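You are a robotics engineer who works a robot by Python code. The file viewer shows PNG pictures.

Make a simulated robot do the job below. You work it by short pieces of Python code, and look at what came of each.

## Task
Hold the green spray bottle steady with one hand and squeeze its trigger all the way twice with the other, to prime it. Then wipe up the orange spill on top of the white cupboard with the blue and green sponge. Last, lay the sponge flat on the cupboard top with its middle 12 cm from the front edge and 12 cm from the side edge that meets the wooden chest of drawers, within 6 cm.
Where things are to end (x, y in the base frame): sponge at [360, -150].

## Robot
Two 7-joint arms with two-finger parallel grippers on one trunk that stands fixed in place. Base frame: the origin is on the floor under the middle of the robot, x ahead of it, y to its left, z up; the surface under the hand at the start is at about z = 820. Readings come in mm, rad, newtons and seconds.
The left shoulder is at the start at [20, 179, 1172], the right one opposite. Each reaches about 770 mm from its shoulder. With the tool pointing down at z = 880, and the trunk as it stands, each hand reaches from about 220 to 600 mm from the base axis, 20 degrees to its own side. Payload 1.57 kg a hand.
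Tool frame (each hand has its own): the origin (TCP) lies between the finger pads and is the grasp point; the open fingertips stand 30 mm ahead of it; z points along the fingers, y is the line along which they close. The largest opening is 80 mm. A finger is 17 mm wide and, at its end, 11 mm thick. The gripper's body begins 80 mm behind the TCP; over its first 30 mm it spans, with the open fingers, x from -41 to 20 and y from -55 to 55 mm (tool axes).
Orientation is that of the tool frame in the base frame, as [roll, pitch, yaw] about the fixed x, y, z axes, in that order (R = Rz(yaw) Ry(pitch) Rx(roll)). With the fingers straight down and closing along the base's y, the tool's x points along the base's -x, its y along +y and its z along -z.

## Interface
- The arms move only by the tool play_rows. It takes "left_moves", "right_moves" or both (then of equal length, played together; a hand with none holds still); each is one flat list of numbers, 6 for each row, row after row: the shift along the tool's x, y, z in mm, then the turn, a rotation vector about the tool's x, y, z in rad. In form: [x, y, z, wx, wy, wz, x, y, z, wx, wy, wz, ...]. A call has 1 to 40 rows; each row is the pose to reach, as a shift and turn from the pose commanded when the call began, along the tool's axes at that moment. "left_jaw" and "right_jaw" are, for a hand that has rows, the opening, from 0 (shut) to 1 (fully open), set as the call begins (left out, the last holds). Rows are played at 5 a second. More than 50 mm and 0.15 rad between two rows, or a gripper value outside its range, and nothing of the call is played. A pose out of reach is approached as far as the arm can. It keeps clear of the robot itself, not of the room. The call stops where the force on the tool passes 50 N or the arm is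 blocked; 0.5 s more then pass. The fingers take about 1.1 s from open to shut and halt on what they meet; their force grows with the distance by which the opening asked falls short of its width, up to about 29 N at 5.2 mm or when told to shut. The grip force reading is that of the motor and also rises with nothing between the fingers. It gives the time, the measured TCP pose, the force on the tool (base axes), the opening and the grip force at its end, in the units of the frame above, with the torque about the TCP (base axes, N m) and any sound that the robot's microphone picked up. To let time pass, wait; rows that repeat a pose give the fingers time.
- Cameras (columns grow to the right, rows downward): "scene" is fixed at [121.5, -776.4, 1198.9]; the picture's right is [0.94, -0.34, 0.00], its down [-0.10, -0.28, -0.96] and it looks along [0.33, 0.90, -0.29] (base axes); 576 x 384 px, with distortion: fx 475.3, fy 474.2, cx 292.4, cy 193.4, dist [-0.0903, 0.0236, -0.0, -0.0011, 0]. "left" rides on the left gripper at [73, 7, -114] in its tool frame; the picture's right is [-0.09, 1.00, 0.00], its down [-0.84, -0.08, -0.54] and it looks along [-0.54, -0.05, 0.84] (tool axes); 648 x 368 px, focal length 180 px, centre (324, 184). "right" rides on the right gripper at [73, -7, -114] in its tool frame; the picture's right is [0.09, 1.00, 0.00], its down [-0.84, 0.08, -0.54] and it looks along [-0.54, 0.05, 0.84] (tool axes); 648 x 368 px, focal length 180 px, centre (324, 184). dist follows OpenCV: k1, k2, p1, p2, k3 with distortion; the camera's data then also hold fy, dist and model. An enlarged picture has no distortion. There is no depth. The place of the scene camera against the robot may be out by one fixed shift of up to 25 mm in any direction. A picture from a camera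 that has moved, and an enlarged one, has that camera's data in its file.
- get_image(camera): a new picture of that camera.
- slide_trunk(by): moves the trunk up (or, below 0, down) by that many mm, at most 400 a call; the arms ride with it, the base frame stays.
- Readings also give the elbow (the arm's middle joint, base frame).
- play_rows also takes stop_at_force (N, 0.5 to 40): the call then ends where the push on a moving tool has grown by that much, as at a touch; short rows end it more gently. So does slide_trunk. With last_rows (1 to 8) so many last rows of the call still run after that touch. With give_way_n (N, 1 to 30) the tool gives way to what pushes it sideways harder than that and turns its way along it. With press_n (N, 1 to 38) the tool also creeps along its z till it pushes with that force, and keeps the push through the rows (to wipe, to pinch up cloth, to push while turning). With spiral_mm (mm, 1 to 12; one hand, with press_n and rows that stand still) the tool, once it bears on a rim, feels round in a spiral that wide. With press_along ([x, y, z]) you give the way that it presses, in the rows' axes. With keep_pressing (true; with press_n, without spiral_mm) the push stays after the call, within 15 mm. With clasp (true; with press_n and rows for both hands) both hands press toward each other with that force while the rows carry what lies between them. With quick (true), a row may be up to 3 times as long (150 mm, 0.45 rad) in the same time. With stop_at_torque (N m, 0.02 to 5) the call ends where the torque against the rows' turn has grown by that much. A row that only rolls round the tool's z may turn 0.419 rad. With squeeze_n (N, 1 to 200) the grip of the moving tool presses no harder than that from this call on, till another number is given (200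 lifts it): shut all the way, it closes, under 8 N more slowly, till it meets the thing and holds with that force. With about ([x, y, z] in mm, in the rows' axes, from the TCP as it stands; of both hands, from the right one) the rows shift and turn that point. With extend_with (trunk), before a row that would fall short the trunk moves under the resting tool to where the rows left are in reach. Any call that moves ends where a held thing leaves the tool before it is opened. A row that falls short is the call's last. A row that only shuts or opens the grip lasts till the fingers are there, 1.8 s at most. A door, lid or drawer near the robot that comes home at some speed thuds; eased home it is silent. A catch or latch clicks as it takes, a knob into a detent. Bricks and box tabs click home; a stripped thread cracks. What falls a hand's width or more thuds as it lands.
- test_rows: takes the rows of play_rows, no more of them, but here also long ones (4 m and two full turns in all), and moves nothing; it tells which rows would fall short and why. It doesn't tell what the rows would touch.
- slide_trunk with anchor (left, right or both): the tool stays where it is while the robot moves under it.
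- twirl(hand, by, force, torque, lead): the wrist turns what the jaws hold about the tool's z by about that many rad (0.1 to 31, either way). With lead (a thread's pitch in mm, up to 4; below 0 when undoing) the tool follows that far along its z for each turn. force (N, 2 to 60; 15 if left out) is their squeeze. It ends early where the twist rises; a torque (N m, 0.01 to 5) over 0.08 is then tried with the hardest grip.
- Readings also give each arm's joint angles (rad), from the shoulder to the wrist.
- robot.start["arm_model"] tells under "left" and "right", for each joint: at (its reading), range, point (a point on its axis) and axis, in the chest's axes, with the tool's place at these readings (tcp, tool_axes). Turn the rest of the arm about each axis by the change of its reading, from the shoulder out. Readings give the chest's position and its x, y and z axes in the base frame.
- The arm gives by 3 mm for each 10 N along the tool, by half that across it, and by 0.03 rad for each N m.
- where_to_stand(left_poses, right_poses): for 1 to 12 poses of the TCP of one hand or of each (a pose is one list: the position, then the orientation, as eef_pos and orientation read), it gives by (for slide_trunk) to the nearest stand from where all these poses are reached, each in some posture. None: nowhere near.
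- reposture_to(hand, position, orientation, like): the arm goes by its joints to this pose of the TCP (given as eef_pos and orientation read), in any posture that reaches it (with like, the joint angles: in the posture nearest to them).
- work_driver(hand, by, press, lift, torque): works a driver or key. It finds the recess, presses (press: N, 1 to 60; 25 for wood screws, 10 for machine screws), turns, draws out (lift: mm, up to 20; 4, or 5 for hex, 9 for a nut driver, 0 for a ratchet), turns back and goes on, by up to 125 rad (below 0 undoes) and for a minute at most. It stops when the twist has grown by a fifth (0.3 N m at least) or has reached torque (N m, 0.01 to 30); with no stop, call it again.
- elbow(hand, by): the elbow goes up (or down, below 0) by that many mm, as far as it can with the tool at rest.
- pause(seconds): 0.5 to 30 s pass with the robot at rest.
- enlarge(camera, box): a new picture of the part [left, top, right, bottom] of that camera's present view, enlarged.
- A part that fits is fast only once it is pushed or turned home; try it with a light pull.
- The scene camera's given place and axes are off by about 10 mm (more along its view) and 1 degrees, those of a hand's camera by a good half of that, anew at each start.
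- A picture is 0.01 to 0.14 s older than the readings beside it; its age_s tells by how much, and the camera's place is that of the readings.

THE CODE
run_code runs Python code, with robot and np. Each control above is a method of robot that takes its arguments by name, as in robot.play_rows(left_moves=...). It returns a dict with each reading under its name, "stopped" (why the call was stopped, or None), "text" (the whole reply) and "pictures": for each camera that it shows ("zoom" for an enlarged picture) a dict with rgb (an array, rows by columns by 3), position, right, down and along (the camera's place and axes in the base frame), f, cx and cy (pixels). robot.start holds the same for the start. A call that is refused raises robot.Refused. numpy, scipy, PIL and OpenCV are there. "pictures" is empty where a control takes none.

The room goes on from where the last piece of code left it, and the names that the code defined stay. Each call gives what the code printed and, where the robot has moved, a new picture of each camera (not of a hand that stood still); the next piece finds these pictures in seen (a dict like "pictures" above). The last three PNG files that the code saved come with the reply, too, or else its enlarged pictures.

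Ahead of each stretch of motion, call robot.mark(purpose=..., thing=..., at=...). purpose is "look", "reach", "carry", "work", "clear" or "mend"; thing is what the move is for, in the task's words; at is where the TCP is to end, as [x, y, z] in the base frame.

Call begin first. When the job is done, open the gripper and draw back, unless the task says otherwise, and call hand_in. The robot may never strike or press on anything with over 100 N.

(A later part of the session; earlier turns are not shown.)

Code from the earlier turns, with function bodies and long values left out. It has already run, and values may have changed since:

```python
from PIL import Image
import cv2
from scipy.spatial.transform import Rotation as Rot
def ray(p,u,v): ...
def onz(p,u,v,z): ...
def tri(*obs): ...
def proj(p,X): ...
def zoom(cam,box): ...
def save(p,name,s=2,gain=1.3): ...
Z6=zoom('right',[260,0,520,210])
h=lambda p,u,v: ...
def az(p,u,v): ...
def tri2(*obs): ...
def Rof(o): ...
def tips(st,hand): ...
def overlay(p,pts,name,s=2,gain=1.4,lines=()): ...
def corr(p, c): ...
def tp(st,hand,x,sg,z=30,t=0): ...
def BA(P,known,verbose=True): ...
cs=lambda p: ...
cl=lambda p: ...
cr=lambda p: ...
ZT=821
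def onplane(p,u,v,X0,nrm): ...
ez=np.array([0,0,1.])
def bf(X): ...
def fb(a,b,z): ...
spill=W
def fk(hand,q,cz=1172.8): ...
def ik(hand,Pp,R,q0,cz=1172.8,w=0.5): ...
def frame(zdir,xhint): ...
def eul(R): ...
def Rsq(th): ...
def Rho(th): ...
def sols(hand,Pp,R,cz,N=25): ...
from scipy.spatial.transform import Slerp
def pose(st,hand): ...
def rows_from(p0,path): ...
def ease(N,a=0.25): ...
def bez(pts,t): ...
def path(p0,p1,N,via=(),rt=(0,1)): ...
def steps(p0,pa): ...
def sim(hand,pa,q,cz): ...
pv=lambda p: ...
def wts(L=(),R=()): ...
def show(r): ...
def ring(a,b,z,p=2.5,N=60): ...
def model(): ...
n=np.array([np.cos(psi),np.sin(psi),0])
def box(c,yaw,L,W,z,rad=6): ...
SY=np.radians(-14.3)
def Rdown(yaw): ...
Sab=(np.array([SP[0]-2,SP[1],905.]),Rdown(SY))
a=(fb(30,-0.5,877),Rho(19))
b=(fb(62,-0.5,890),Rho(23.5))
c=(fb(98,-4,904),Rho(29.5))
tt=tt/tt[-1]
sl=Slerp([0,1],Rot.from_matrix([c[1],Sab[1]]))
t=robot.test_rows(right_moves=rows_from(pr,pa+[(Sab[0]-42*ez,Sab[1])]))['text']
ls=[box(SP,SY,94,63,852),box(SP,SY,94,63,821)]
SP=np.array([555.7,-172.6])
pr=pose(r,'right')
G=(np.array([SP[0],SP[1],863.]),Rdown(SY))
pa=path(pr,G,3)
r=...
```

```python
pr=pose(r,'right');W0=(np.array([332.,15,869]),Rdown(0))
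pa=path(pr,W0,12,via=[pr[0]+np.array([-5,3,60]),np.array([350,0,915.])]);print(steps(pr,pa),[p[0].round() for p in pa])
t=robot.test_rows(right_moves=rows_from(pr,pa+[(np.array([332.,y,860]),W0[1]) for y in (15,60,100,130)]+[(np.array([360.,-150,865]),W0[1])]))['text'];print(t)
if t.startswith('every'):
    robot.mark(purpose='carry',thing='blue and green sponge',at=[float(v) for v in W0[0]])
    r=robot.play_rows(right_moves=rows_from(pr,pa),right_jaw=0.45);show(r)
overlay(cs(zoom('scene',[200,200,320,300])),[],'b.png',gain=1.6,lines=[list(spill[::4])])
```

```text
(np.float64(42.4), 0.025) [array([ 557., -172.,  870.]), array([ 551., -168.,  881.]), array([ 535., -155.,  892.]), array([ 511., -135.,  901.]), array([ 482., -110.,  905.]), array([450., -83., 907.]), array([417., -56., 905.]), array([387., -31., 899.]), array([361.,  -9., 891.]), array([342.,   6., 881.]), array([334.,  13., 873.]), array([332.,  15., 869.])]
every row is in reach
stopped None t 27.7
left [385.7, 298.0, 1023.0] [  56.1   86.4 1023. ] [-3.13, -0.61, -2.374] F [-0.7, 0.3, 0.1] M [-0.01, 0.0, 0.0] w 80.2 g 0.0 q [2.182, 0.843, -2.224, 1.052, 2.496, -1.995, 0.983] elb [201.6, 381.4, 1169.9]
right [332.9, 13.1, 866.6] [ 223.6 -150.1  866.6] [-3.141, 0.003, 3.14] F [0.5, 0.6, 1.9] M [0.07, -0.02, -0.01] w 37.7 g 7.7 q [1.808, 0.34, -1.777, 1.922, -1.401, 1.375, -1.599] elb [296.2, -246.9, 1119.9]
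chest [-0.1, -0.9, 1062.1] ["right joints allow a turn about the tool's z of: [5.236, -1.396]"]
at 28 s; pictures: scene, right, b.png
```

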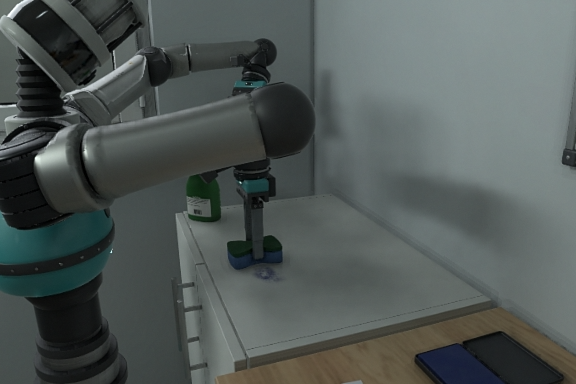

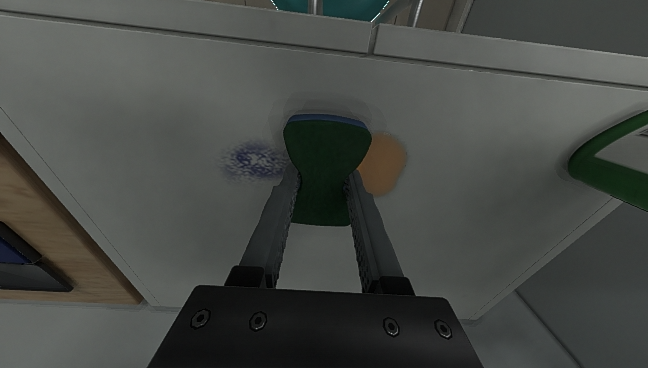

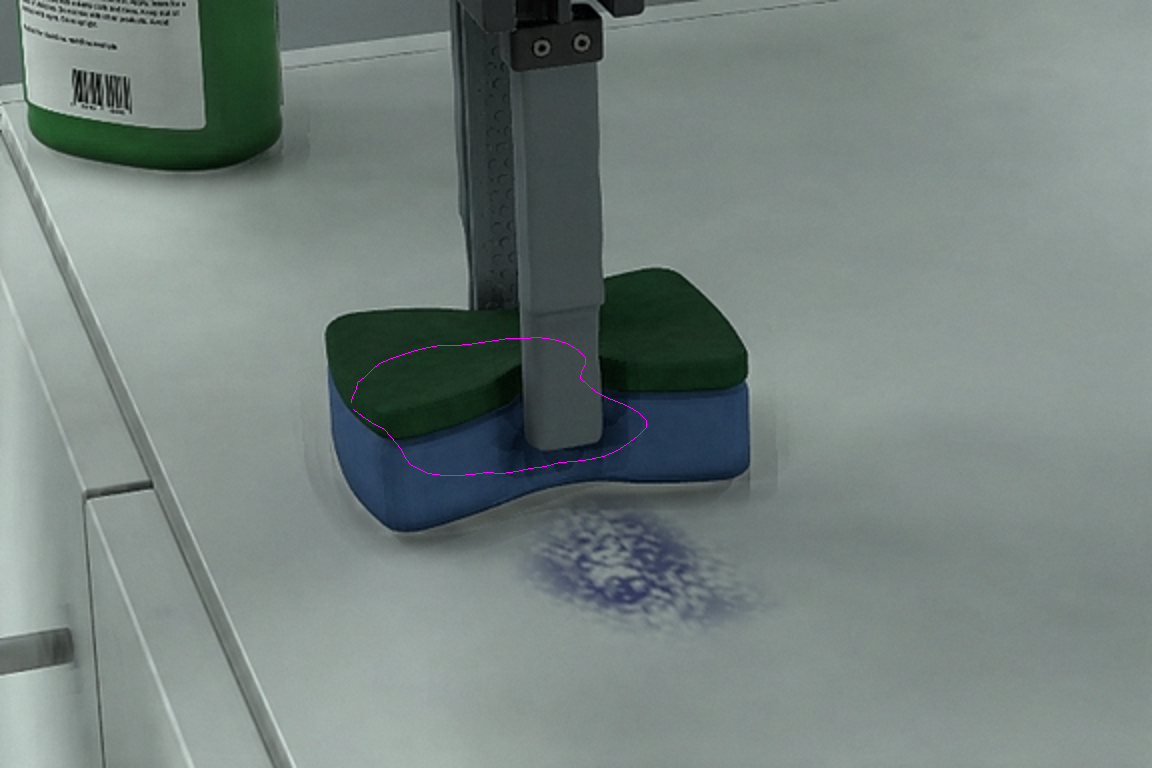

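```python
pr=pose(r,'right');E=(np.array([332.,125,pr[0][2]]),Rdown(0))
pa=[pr,pr]+path(pr,E,16)
robot.mark(purpose='work',thing='orange spill',at=[float(v) for v in E[0]])
r=robot.play_rows(right_moves=rows_from(pr,pa),press_n=5);show(r)
overlay(cs(zoom('scene',[190,195,310,295])),[],'b.png',gain=1.6,lines=[list(spill[::4])])
overlay(cr(zoom('right',[170,80,420,240])),[],'a.png',gain=1.8,lines=[list(spill[::4])])
```

```text
stopped None t 31.6
left [385.7, 297.9, 1023.1] [  56.2   86.4 1023.1] [-3.13, -0.61, -2.374] F [-0.1, -0.3, 0.7] M [0.04, -0.02, -0.01] w 80.2 g 0.1 q [2.182, 0.843, -2.222, 1.052, 2.496, -1.995, 0.983] elb [201.6, 381.4, 1169.9]
right [331.1, 125.8, 861.3] [141.5 -72.8 861.3] [-3.133, -0.006, -3.141] F [0.8, -2.6, 5.1] M [-0.09, 0.02, -0.02] w 37.7 g 7.7 q [1.754, -0.042, -1.735, 1.56, -1.377, 1.41, -1.569] elb [306.6, -139.8, 1110.9]
chest [-0.1, -0.9, 1062.1] ["right joints allow a turn about the tool's z of: [4.887, -1.396]"]
at 32 s; pictures: scene, right, b.png, a.png
```

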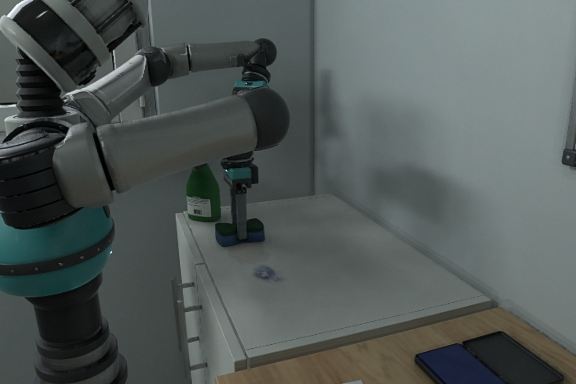

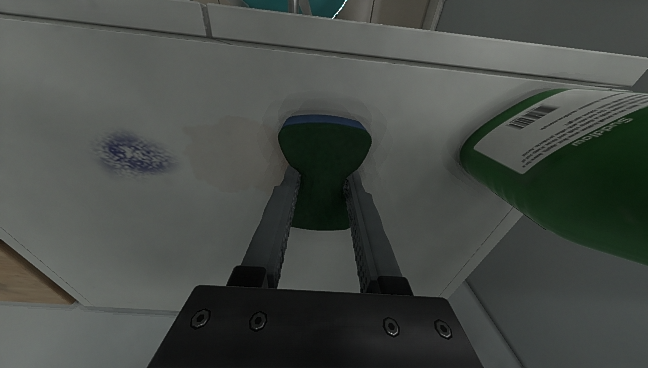

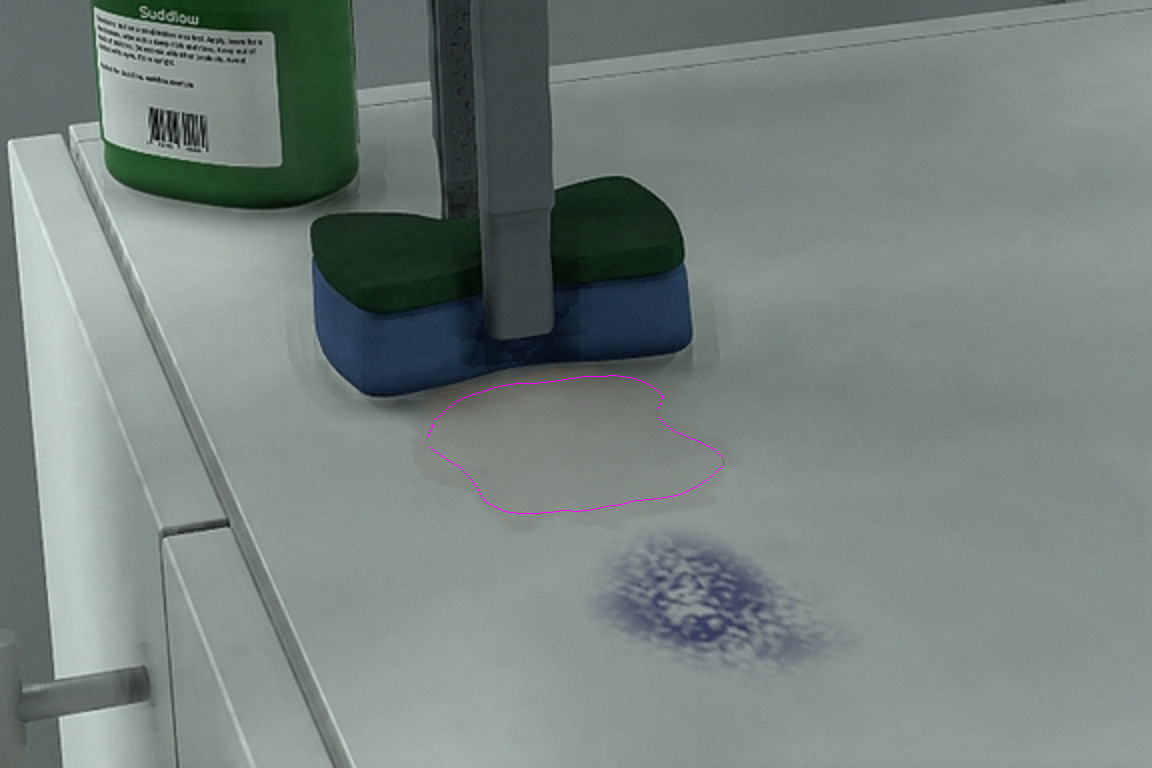

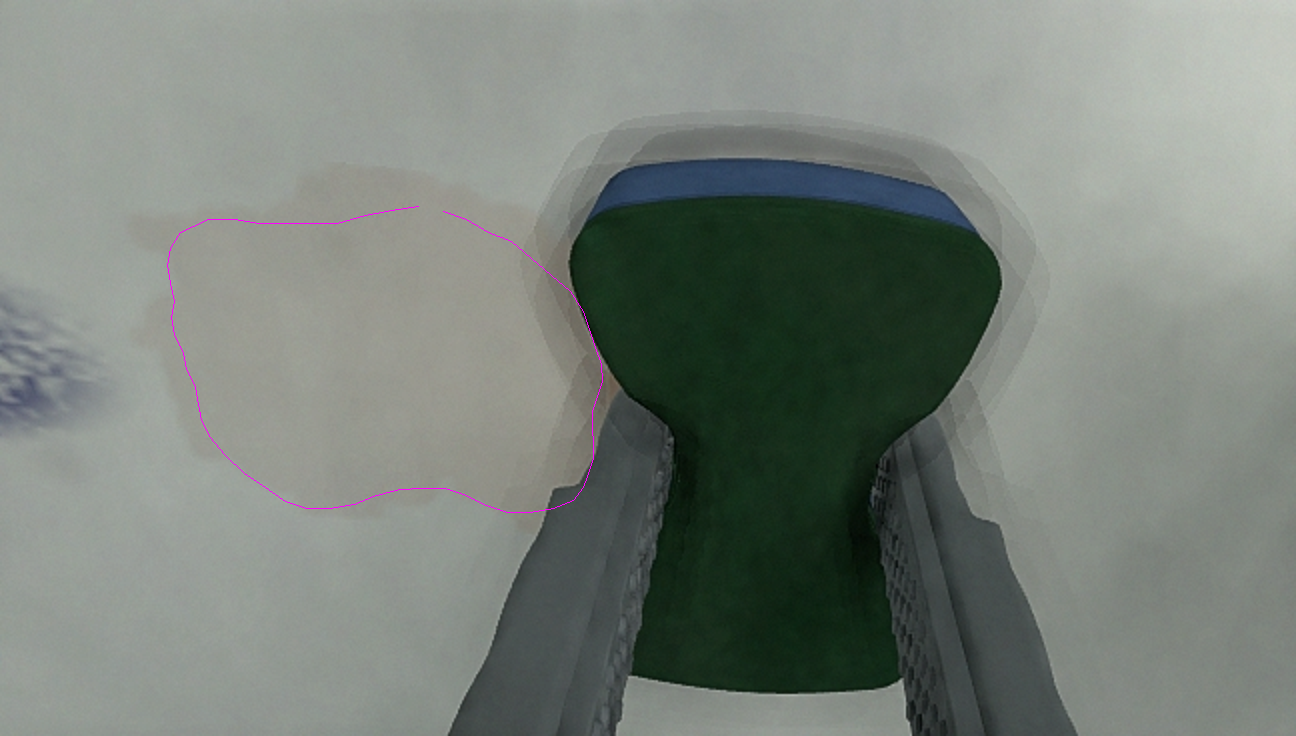

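```python
def topview(p,x0=250,x1=420,y0=-110,y1=200,res=3):
    ys,xs=np.meshgrid(np.arange(y0,y1,1/res),np.arange(x0,x1,1/res))
    D=np.stack([xs,ys,np.full_like(xs,ZT)],-1)-p['position'];zz=D@p['along']
    u=p['cx']+p['f']*(D@p['right'])/zz;v=p['cy']+p['f']*(D@p['down'])/zz
    return cv2.remap(p['rgb'],u.astype(np.float32),v.astype(np.float32),cv2.INTER_LINEAR)
def tint(T):
    F=cv2.GaussianBlur(T.astype(float),(0,0),3);t=(F[...,0]-F[...,2])/(F.mean(-1)+1);t-=np.median(t[F.mean(-1)>40])
    return t
def tintpic(ps,name):
    rows=[]
    for p in ps:
        T=topview(p);t=tint(T)
        rows.append(np.hstack([np.clip(T*1.8,0,255).astype(np.uint8),np.repeat(np.clip(60+t*2500,0,255).astype(np.uint8)[...,None],3,-1)]))
        print('tint along x=330:',[round(float(t[240,int((y+110)*3)]),3) for y in range(0,160,10)])
    im=Image.fromarray(np.vstack(rows));im.resize((im.width*2//3,im.height*2//3)).save(name)
A1=cr(zoom('right',[110,80,420,240]))
pr=pose(r,'right');E=(np.array([328.,11,pr[0][2]]),Rdown(0))
pa=path(pr,E,16,via=[np.array([327.,100,pr[0][2]]),np.array([327.,50,pr[0][2]])])
robot.mark(purpose='work',thing='orange spill',at=[float(v) for v in E[0]])
r=robot.play_rows(right_moves=rows_from(pr,pa),press_n=5);show(r)
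A2=cr(zoom('right',[230,80,540,240]));A3=cl(zoom('left',[180,20,320,140]))
tintpic([A1,A2,A3],'a.png')
```

```text
stopped None t 35.2
left [385.6, 298.3, 1023.0] [  55.9   86.6 1023. ] [-3.13, -0.61, -2.374] F [0.6, -0.1, 0.1] M [0.02, -0.03, -0.05] w 80.2 g 0.0 q [2.182, 0.843, -2.222, 1.052, 2.496, -1.995, 0.984] elb [201.6, 381.4, 1169.9]
right [328.5, 13.1, 859.9] [ 220.5 -153.2  859.9] [3.124, -0.003, -3.138] F [0.3, 1.8, 4.5] M [0.11, 0.0, -0.03] w 37.7 g 7.9 q [1.773, 0.356, -1.759, 1.944, -1.431, 1.379, -1.588] elb [299.8, -254.3, 1114.1]
chest [-0.2, -0.6, 1062.1] ["right joints allow a turn about the tool's z of: [5.236, -1.396]"]
tint along x=330: [0.011, 0.034, 0.036, 0.043, 0.047, 0.049, 0.054, 0.063, 0.071, 0.148, -0.118, -0.164, -0.145, -0.148, -0.12, -0.116]
tint along x=330: [-0.149, -0.134, -0.153, -0.124, -0.106, 0.051, 0.049, 0.046, 0.047, 0.039, 0.01, 0.001, 0.004, -0.001, -0.005, -0.004]
tint along x=330: [-0.1, -0.097, -0.094, -0.101, 0.003, 0.037, 0.031, 0.032, 0.045, 0.047, -0.0, -0.001, -0.001, -0.006, 0.001, -0.002]
at 35 s; pictures: scene, right, a.png
```

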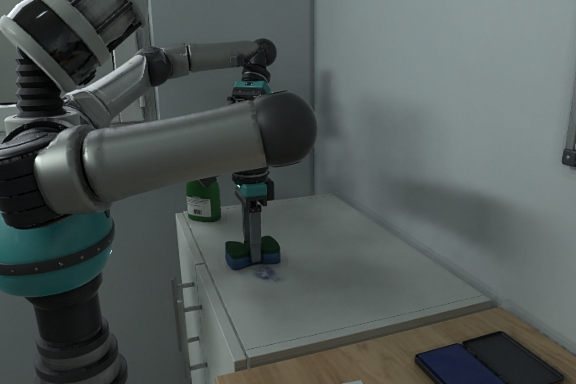

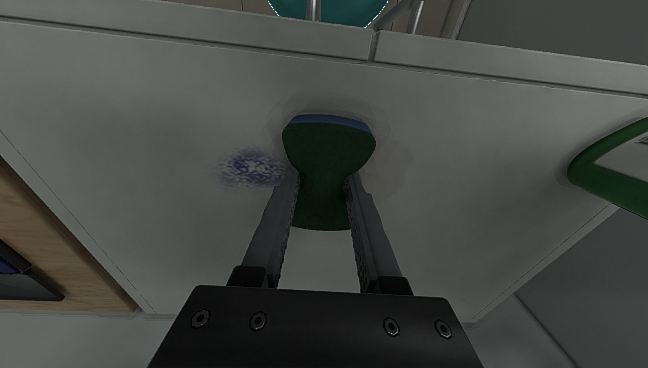

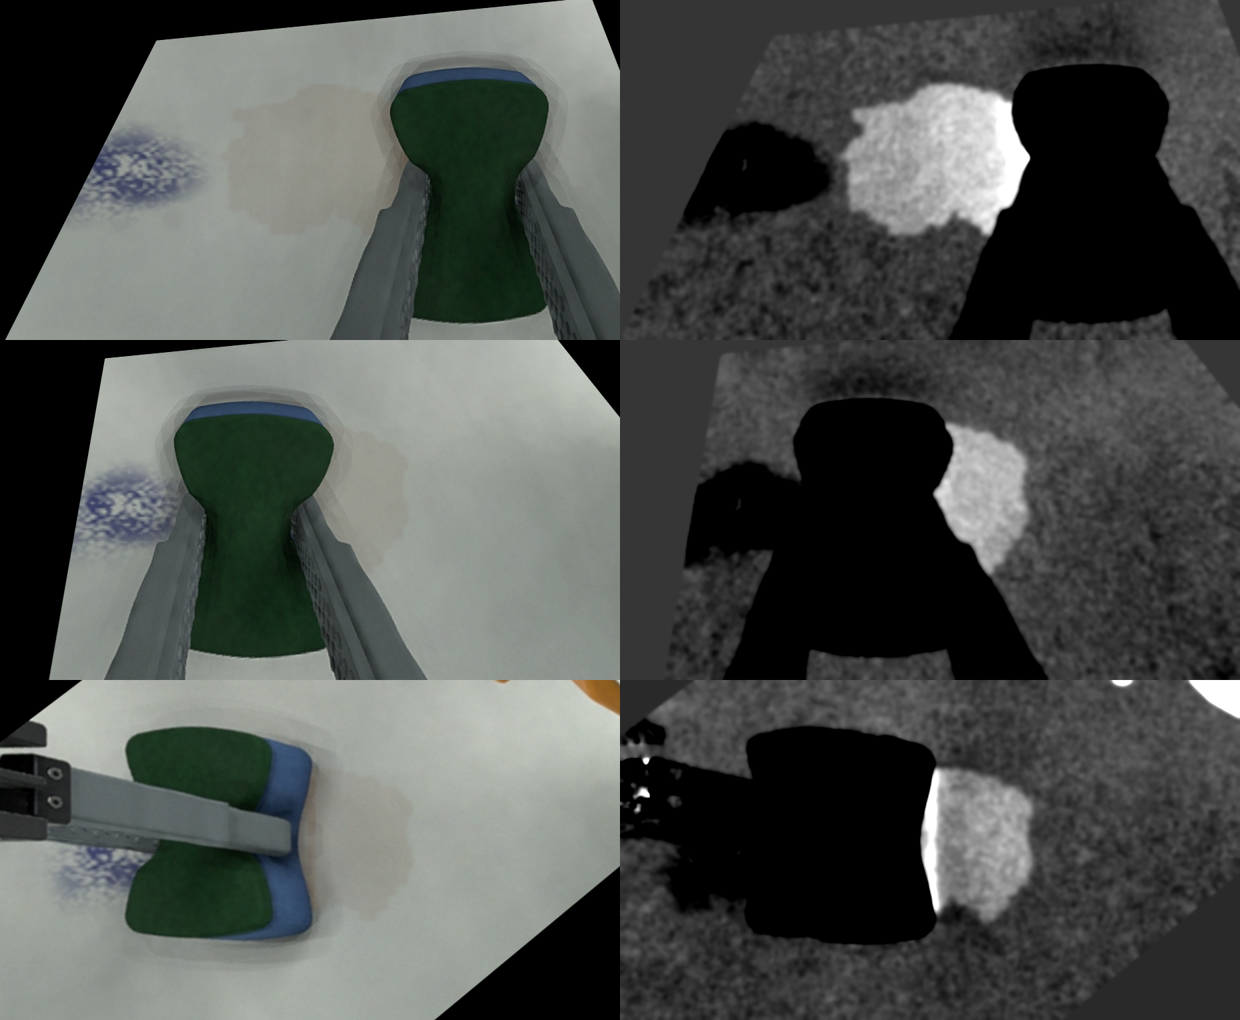

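```python
u,v=proj(cl(robot.get_image(camera='left')['pictures']['left']),[328,40,825]);print(u,v)
Y=zoom('left',[int(u-50),int(v-35),int(u+50),int(v+35)]);save(Y,'a.png',gain=1.7)
Y=zoom('scene',[215,228,295,282]);save(Y,'b.png',gain=1.7)
Y=zoom('right',[330,115,430,215]);save(Y,'c.png',gain=2.0)
```

```text
249.53877752058685 81.43847350598317
at 35 s; pictures: a.png, b.png, c.png
```

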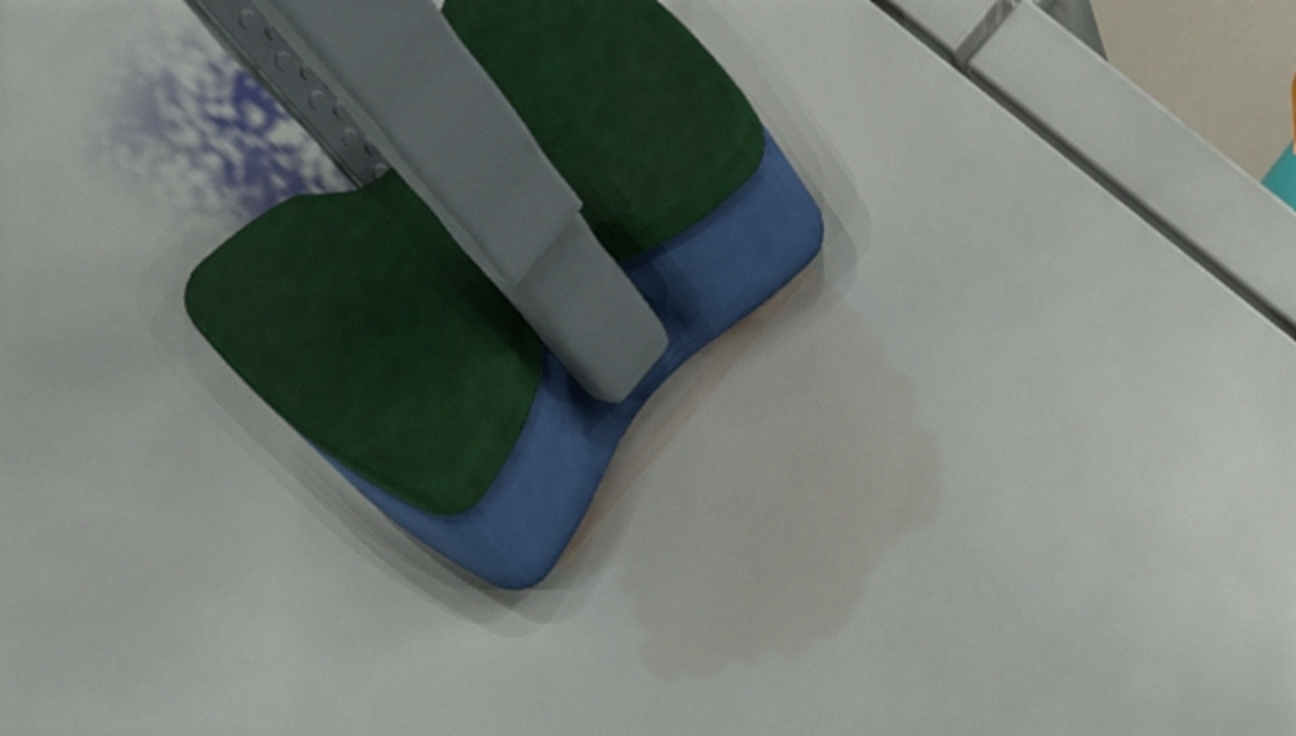

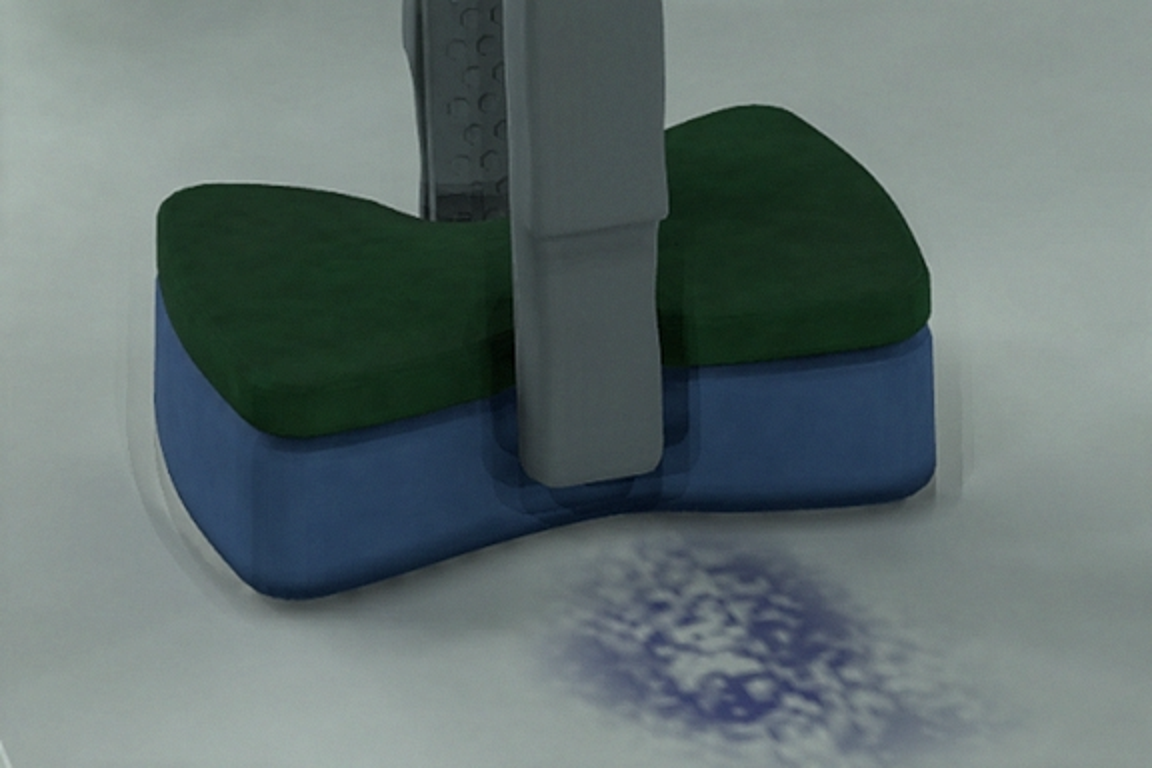

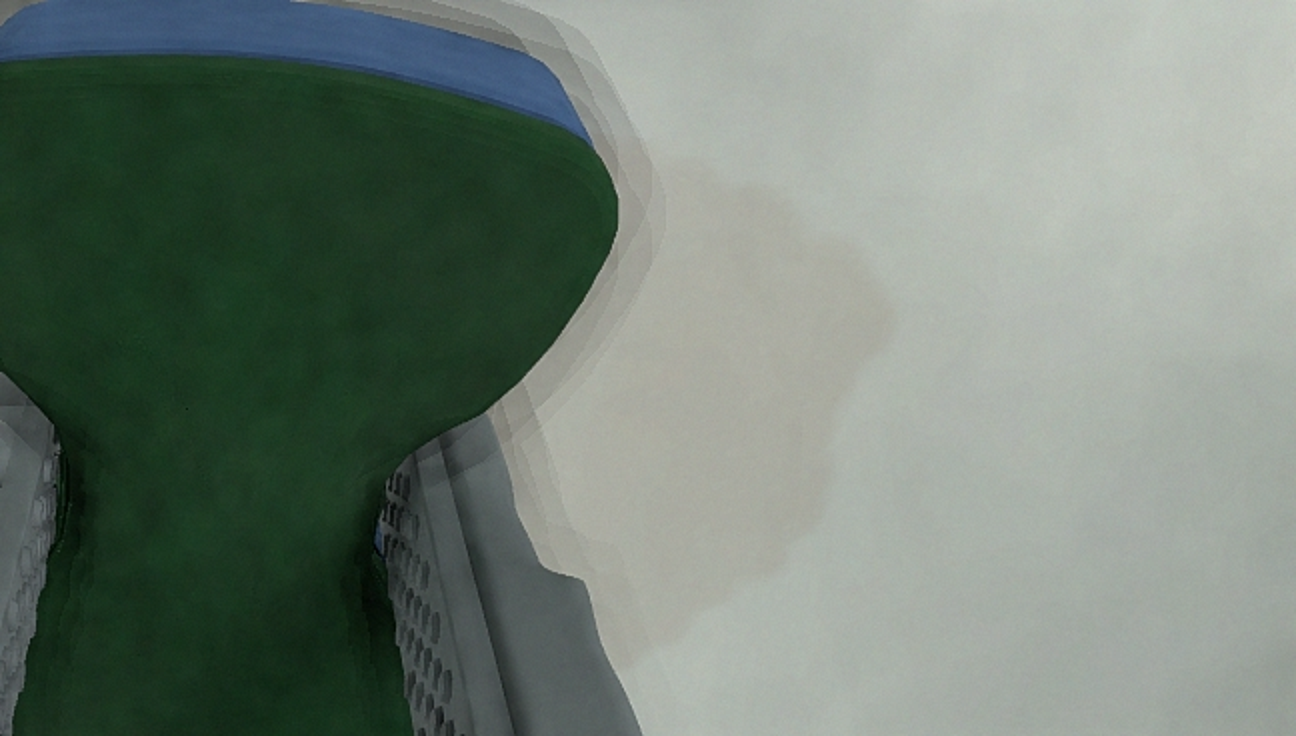

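```python
def level(p,ya=58,yb=88):
    T=topview(p).astype(float)
    def m(x0,x1,y0,y1):
        F=T[int((x0-250)*3):int((x1-250)*3),int((y0+110)*3):int((y1+110)*3)].reshape(-1,3).mean(0);return (F[0]-F[2])/F.mean(),F.round(1)
    a=m(305,345,ya,yb);b=m(305,345,105,135);return round(a[0]-b[0],4),a[1],b[1]
print(level(A2),level(A3))
r=robot.pause(seconds=8);show(r)
A4=cr(zoom('right',[230,80,540,240]));A5=cl(zoom('left',[180,20,320,140]))
print(level(A4),level(A5));print('orig',level(cr(Z6),30,70))
tintpic([A4,A5],'a.png')
```

```text
(np.float64(0.0461), array([83.6, 84.5, 79.3]), array([85.1, 88.5, 84.6])) (np.float64(0.0365), array([83.2, 84. , 79.5]), array([90.6, 93.8, 89.8]))
stopped None t 43.2
left [385.6, 298.3, 1023.0] [  55.9   86.6 1023. ] [-3.13, -0.61, -2.374] F [0.7, 0.5, 0.6] M [0.03, -0.02, 0.03] w 80.2 g 0.1 q [2.182, 0.843, -2.222, 1.052, 2.496, -1.995, 0.984] elb [201.6, 381.4, 1169.9]
right [328.5, 13.1, 859.9] [ 220.5 -153.2  859.9] [3.126, -0.003, -3.138] F [-0.1, 3.3, 5.2] M [0.08, -0.02, 0.0] w 37.7 g 8.0 q [1.773, 0.356, -1.759, 1.944, -1.431, 1.379, -1.588] elb [299.8, -254.3, 1114.1]
chest [-0.2, -0.5, 1062.1] []
(np.float64(0.0194), array([84.1, 86.4, 82. ]), array([85.4, 88.8, 84.9])) (np.float64(0.0051), array([79.1, 81.5, 78. ]), array([85.7, 88.8, 84.9]))
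orig (np.float64(0.6147), array([99.2, 76.1, 52.3]), array([95.5, 98.8, 95.1]))
tint along x=330: [-0.133, -0.149, -0.132, -0.124, -0.089, 0.029, 0.022, 0.02, 0.024, 0.016, 0.013, 0.007, 0.007, -0.001, -0.007, -0.0]
tint along x=330: [-0.108, -0.095, -0.093, -0.092, -0.04, 0.002, -0.009, -0.003, 0.002, 0.014, -0.008, -0.003, 0.003, 0.0, -0.002, -0.001]
at 43 s; pictures: scene, a.png
```

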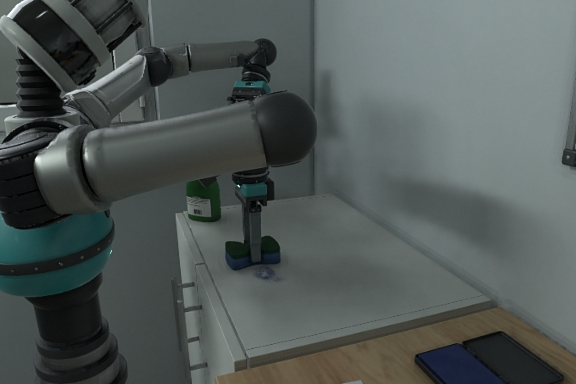

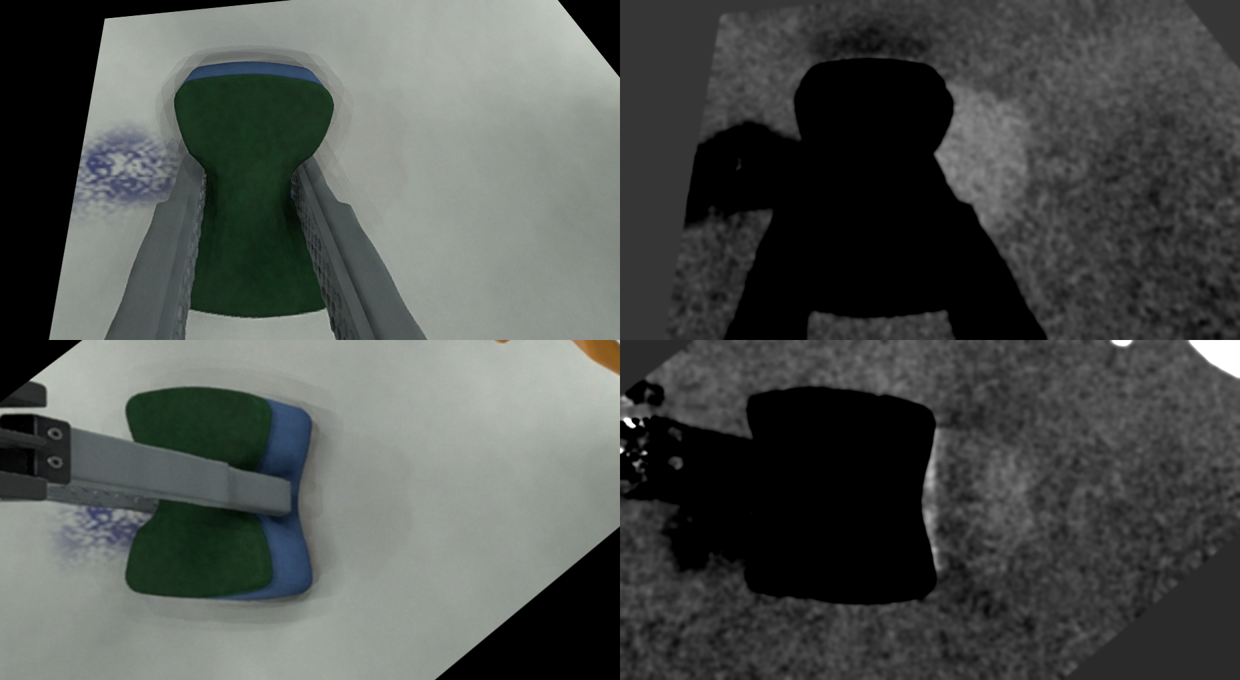

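```python
pr=pose(r,'right');D=(np.array([361.,-150,863.5]),Rdown(0))
pa=path(pr,D,10,via=[pr[0]+np.array([0,2,62]),np.array([361,-152,912.])]);print(steps(pr,pa),[p[0].round() for p in pa])
t=robot.test_rows(right_moves=rows_from(pr,pa+[(D[0]+z*ez,D[1]) for z in (40,80,110)]))['text'];print(t)
robot.mark(purpose='carry',thing='blue and green sponge',at=[float(v) for v in D[0]])
r=robot.play_rows(right_moves=rows_from(pr,pa));show(r)
A6=cr(zoom('right',[340,80,640,240]));A7=cl(zoom('left',[180,20,320,140]))
print(level(A6,10,88),level(A7,10,88));tintpic([A6,A7],'a.png')
save(zoom('scene',[190,200,350,330]),'b.png',gain=1.6)
```

```text
(np.float64(30.3), 0.002) [array([329.,  12., 867.]), array([330.,   6., 881.]), array([334., -13., 894.]), array([339., -39., 901.]), array([345., -69., 903.]), array([351., -98., 900.]), array([ 356., -124.,  893.]), array([ 359., -143.,  881.]), array([ 361., -149.,  869.]), array([ 361., -150.,  864.])]
every row is in reach
stopped None t 45.5
left [385.6, 298.3, 1023.1] [  55.9   86.6 1023.1] [-3.13, -0.61, -2.374] F [-0.4, 0.3, -0.6] M [-0.02, 0.02, 0.0] w 80.2 g 0.0 q [2.183, 0.843, -2.222, 1.049, 2.496, -1.998, 0.984] elb [202.1, 385.2, 1168.5]
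right [359.6, -148.5, 866.1] [ 358.  -243.6  866.1] [-3.132, 0.008, 3.137] F [0.1, 0.4, 1.4] M [-0.01, 0.01, 0.01] w 37.4 g 7.3 q [1.794, 0.86, -1.791, 2.047, -1.475, 1.464, -1.97] elb [228.9, -381.4, 1100.6]
chest [-1.1, -0.4, 1061.0] ["right joints allow a turn about the tool's z of: [5.061, -1.047]"]
(np.float64(0.0103), array([82. , 84.9, 80.9]), array([66. , 68.9, 65.8])) (np.float64(0.0094), array([90.4, 93.4, 88.8]), array([90.3, 93.8, 89.5]))
tint along x=330: [0.009, 0.006, 0.006, 0.005, 0.014, 0.004, 0.01, 0.016, 0.013, 0.006, 0.002, 0.001, -0.002, -0.006, -0.002, -0.003]
tint along x=330: [0.007, 0.0, -0.008, 0.009, 0.004, 0.009, 0.013, 0.017, 0.008, 0.019, 0.002, -0.0, -0.001, -0.0, -0.004, 0.001]
at 46 s; pictures: scene, right, a.png, b.png
```

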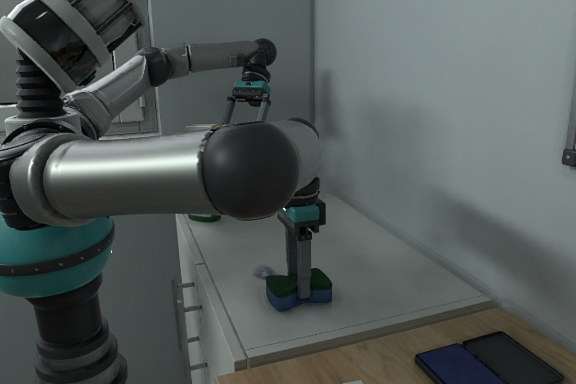

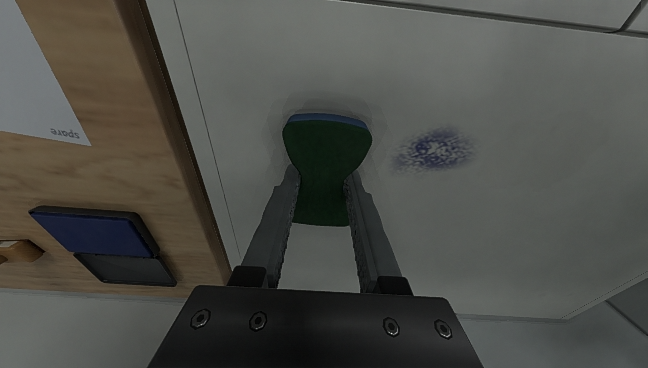

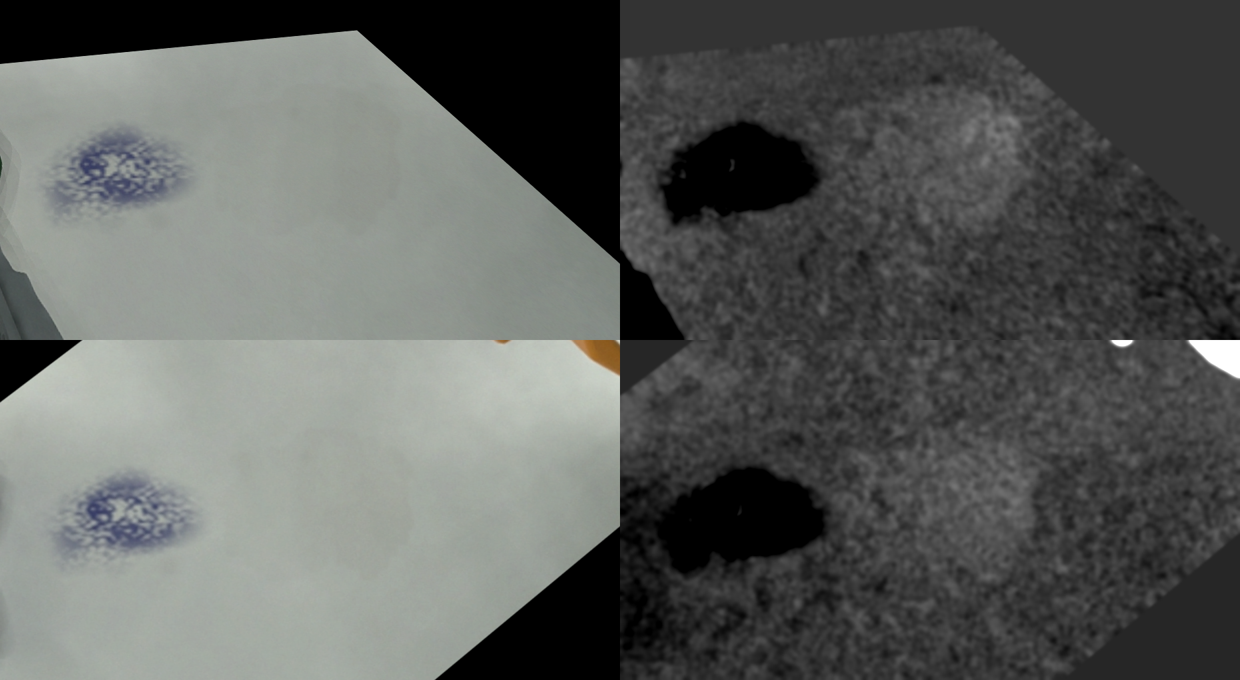

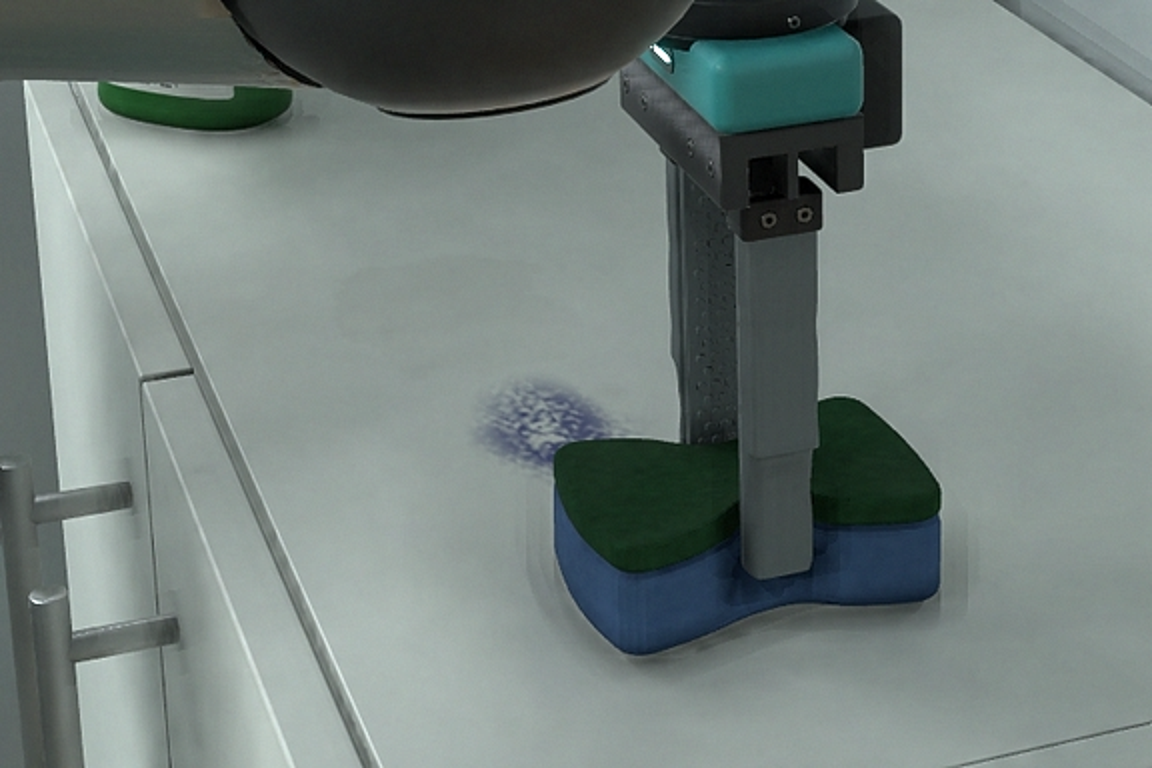

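```python
pr=pose(r,'right');U=(pr[0]+np.array([0,0,115.]),pr[1])
pa=[pr,pr]+path(pr,U,6)
robot.mark(purpose='clear',thing='blue and green sponge',at=[float(v) for v in U[0]])
r=robot.play_rows(right_moves=rows_from(pr,pa),right_jaw=1,squeeze_n=200);show(r)
ls=[box([360,-150],0,94,63,852),box([360,-150],0,94,63,821)]
B1=cr(zoom('right',[180,0,560,220]));overlay(B1,[],'a.png',lines=ls,gain=1.7)
overlay(cs(zoom('scene',[160,170,440,384])),[],'b.png',lines=ls+model()[:1],gain=1.6)
B2=cl(zoom('left',[100,0,480,220]));overlay(B2,[],'c.png',lines=ls+model(),gain=1.4)
print(level(B1,10,88),level(B2,10,88))
```

```text
stopped None t 48.1
left [385.8, 298.1, 1023.0] [  56.1   86.6 1023. ] [-3.13, -0.61, -2.374] F [-0.5, -0.1, -0.9] M [-0.02, 0.0, 0.0] w 80.2 g 0.0 q [2.183, 0.841, -2.222, 1.049, 2.498, -1.998, 0.984] elb [202.0, 382.4, 1165.7]
right [361.6, -152.3, 977.3] [ 362.2 -244.8  977.3] [-3.134, 0.008, 3.137] F [-0.4, 0.3, -0.6] M [0.01, 0.0, 0.03] w 80.0 g 0.1 q [1.998, 0.84, -1.66, 1.941, -1.232, 1.686, -2.028] elb [219.3, -376.3, 1149.0]
chest [-0.1, 0.6, 1060.5] ["right joints allow a turn about the tool's z of: [5.236, -1.047]"]
(np.float64(0.0052), array([91.8, 95. , 90.8]), array([89.4, 92.9, 88.9])) (np.float64(0.0062), array([91. , 94. , 89.6]), array([89.7, 93. , 88.8]))
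at 48 s; pictures: scene, right, a.png, b.png, c.png
```

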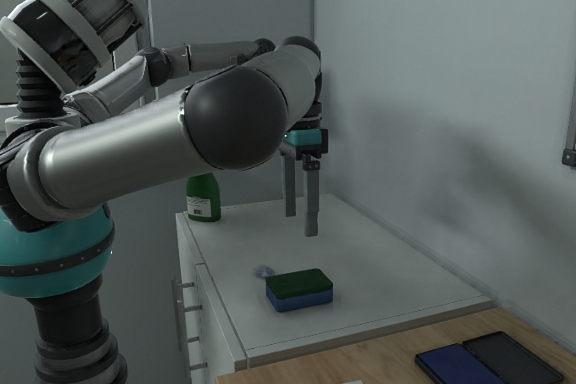

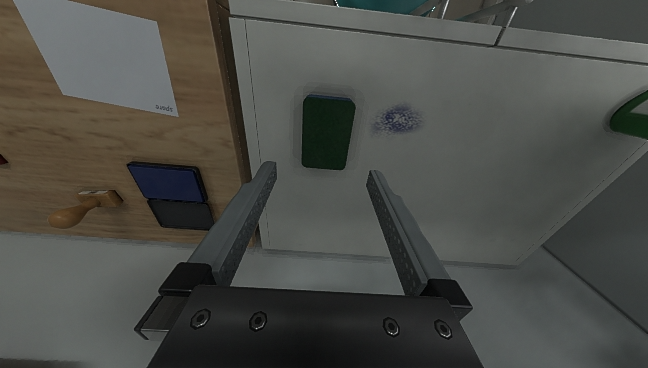

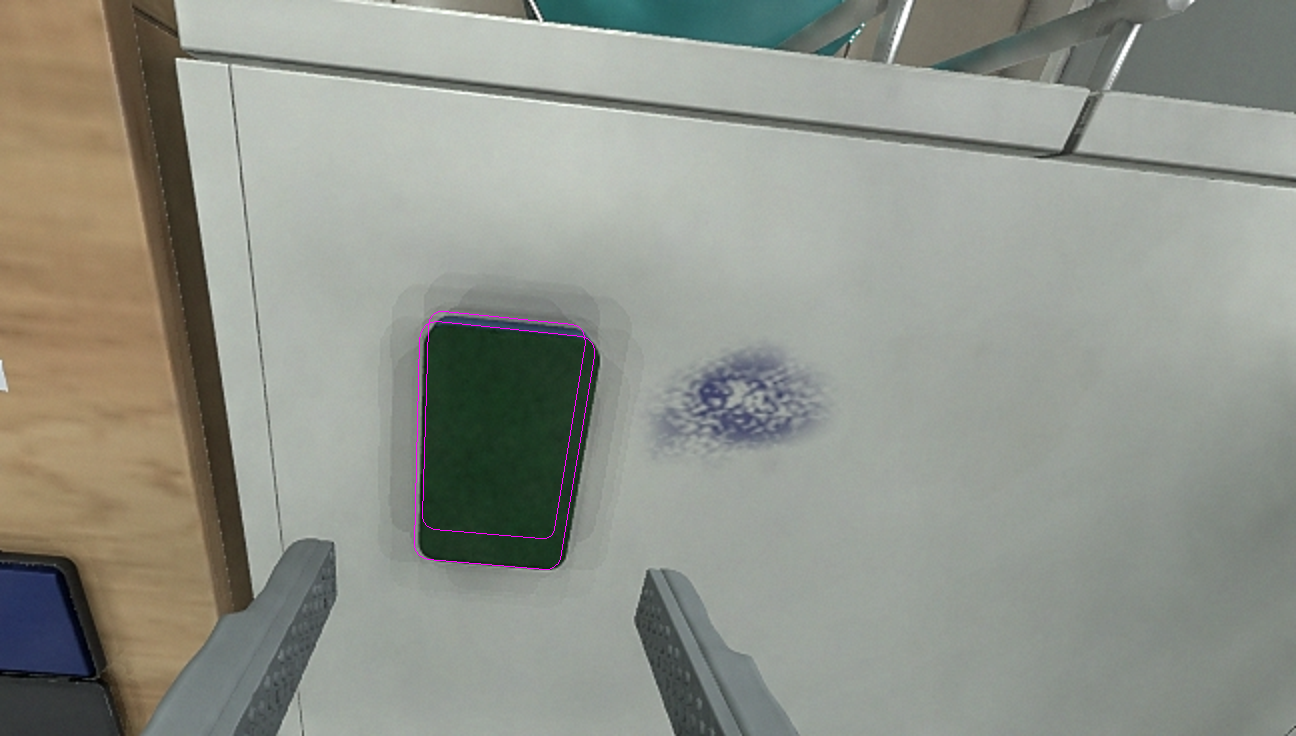

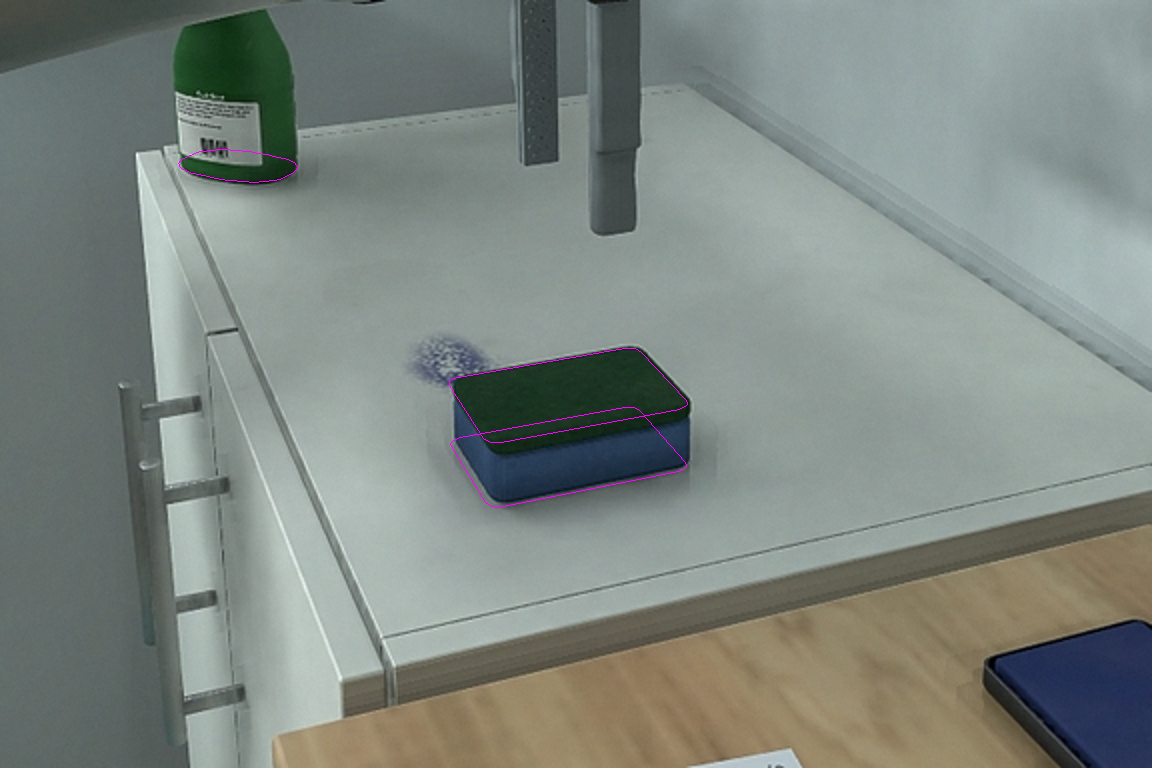

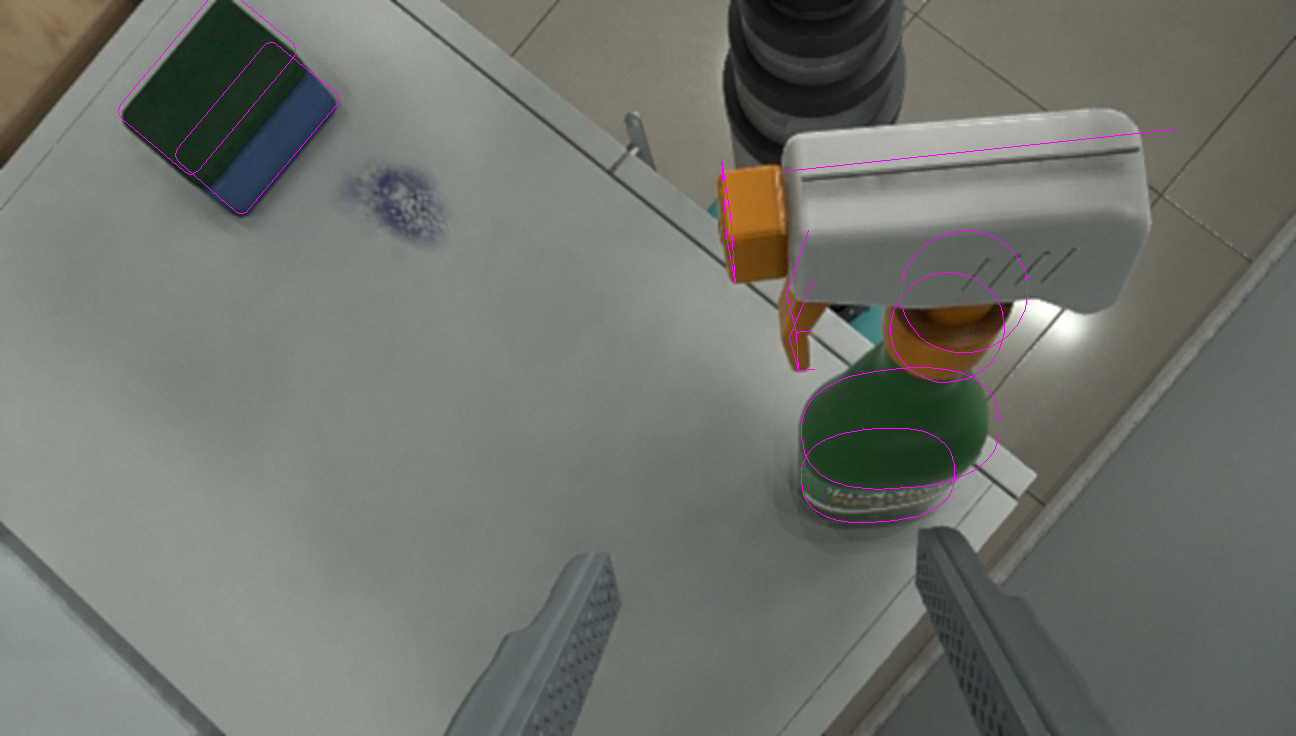

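Request:
hand_in()

```text
Handed in.
```

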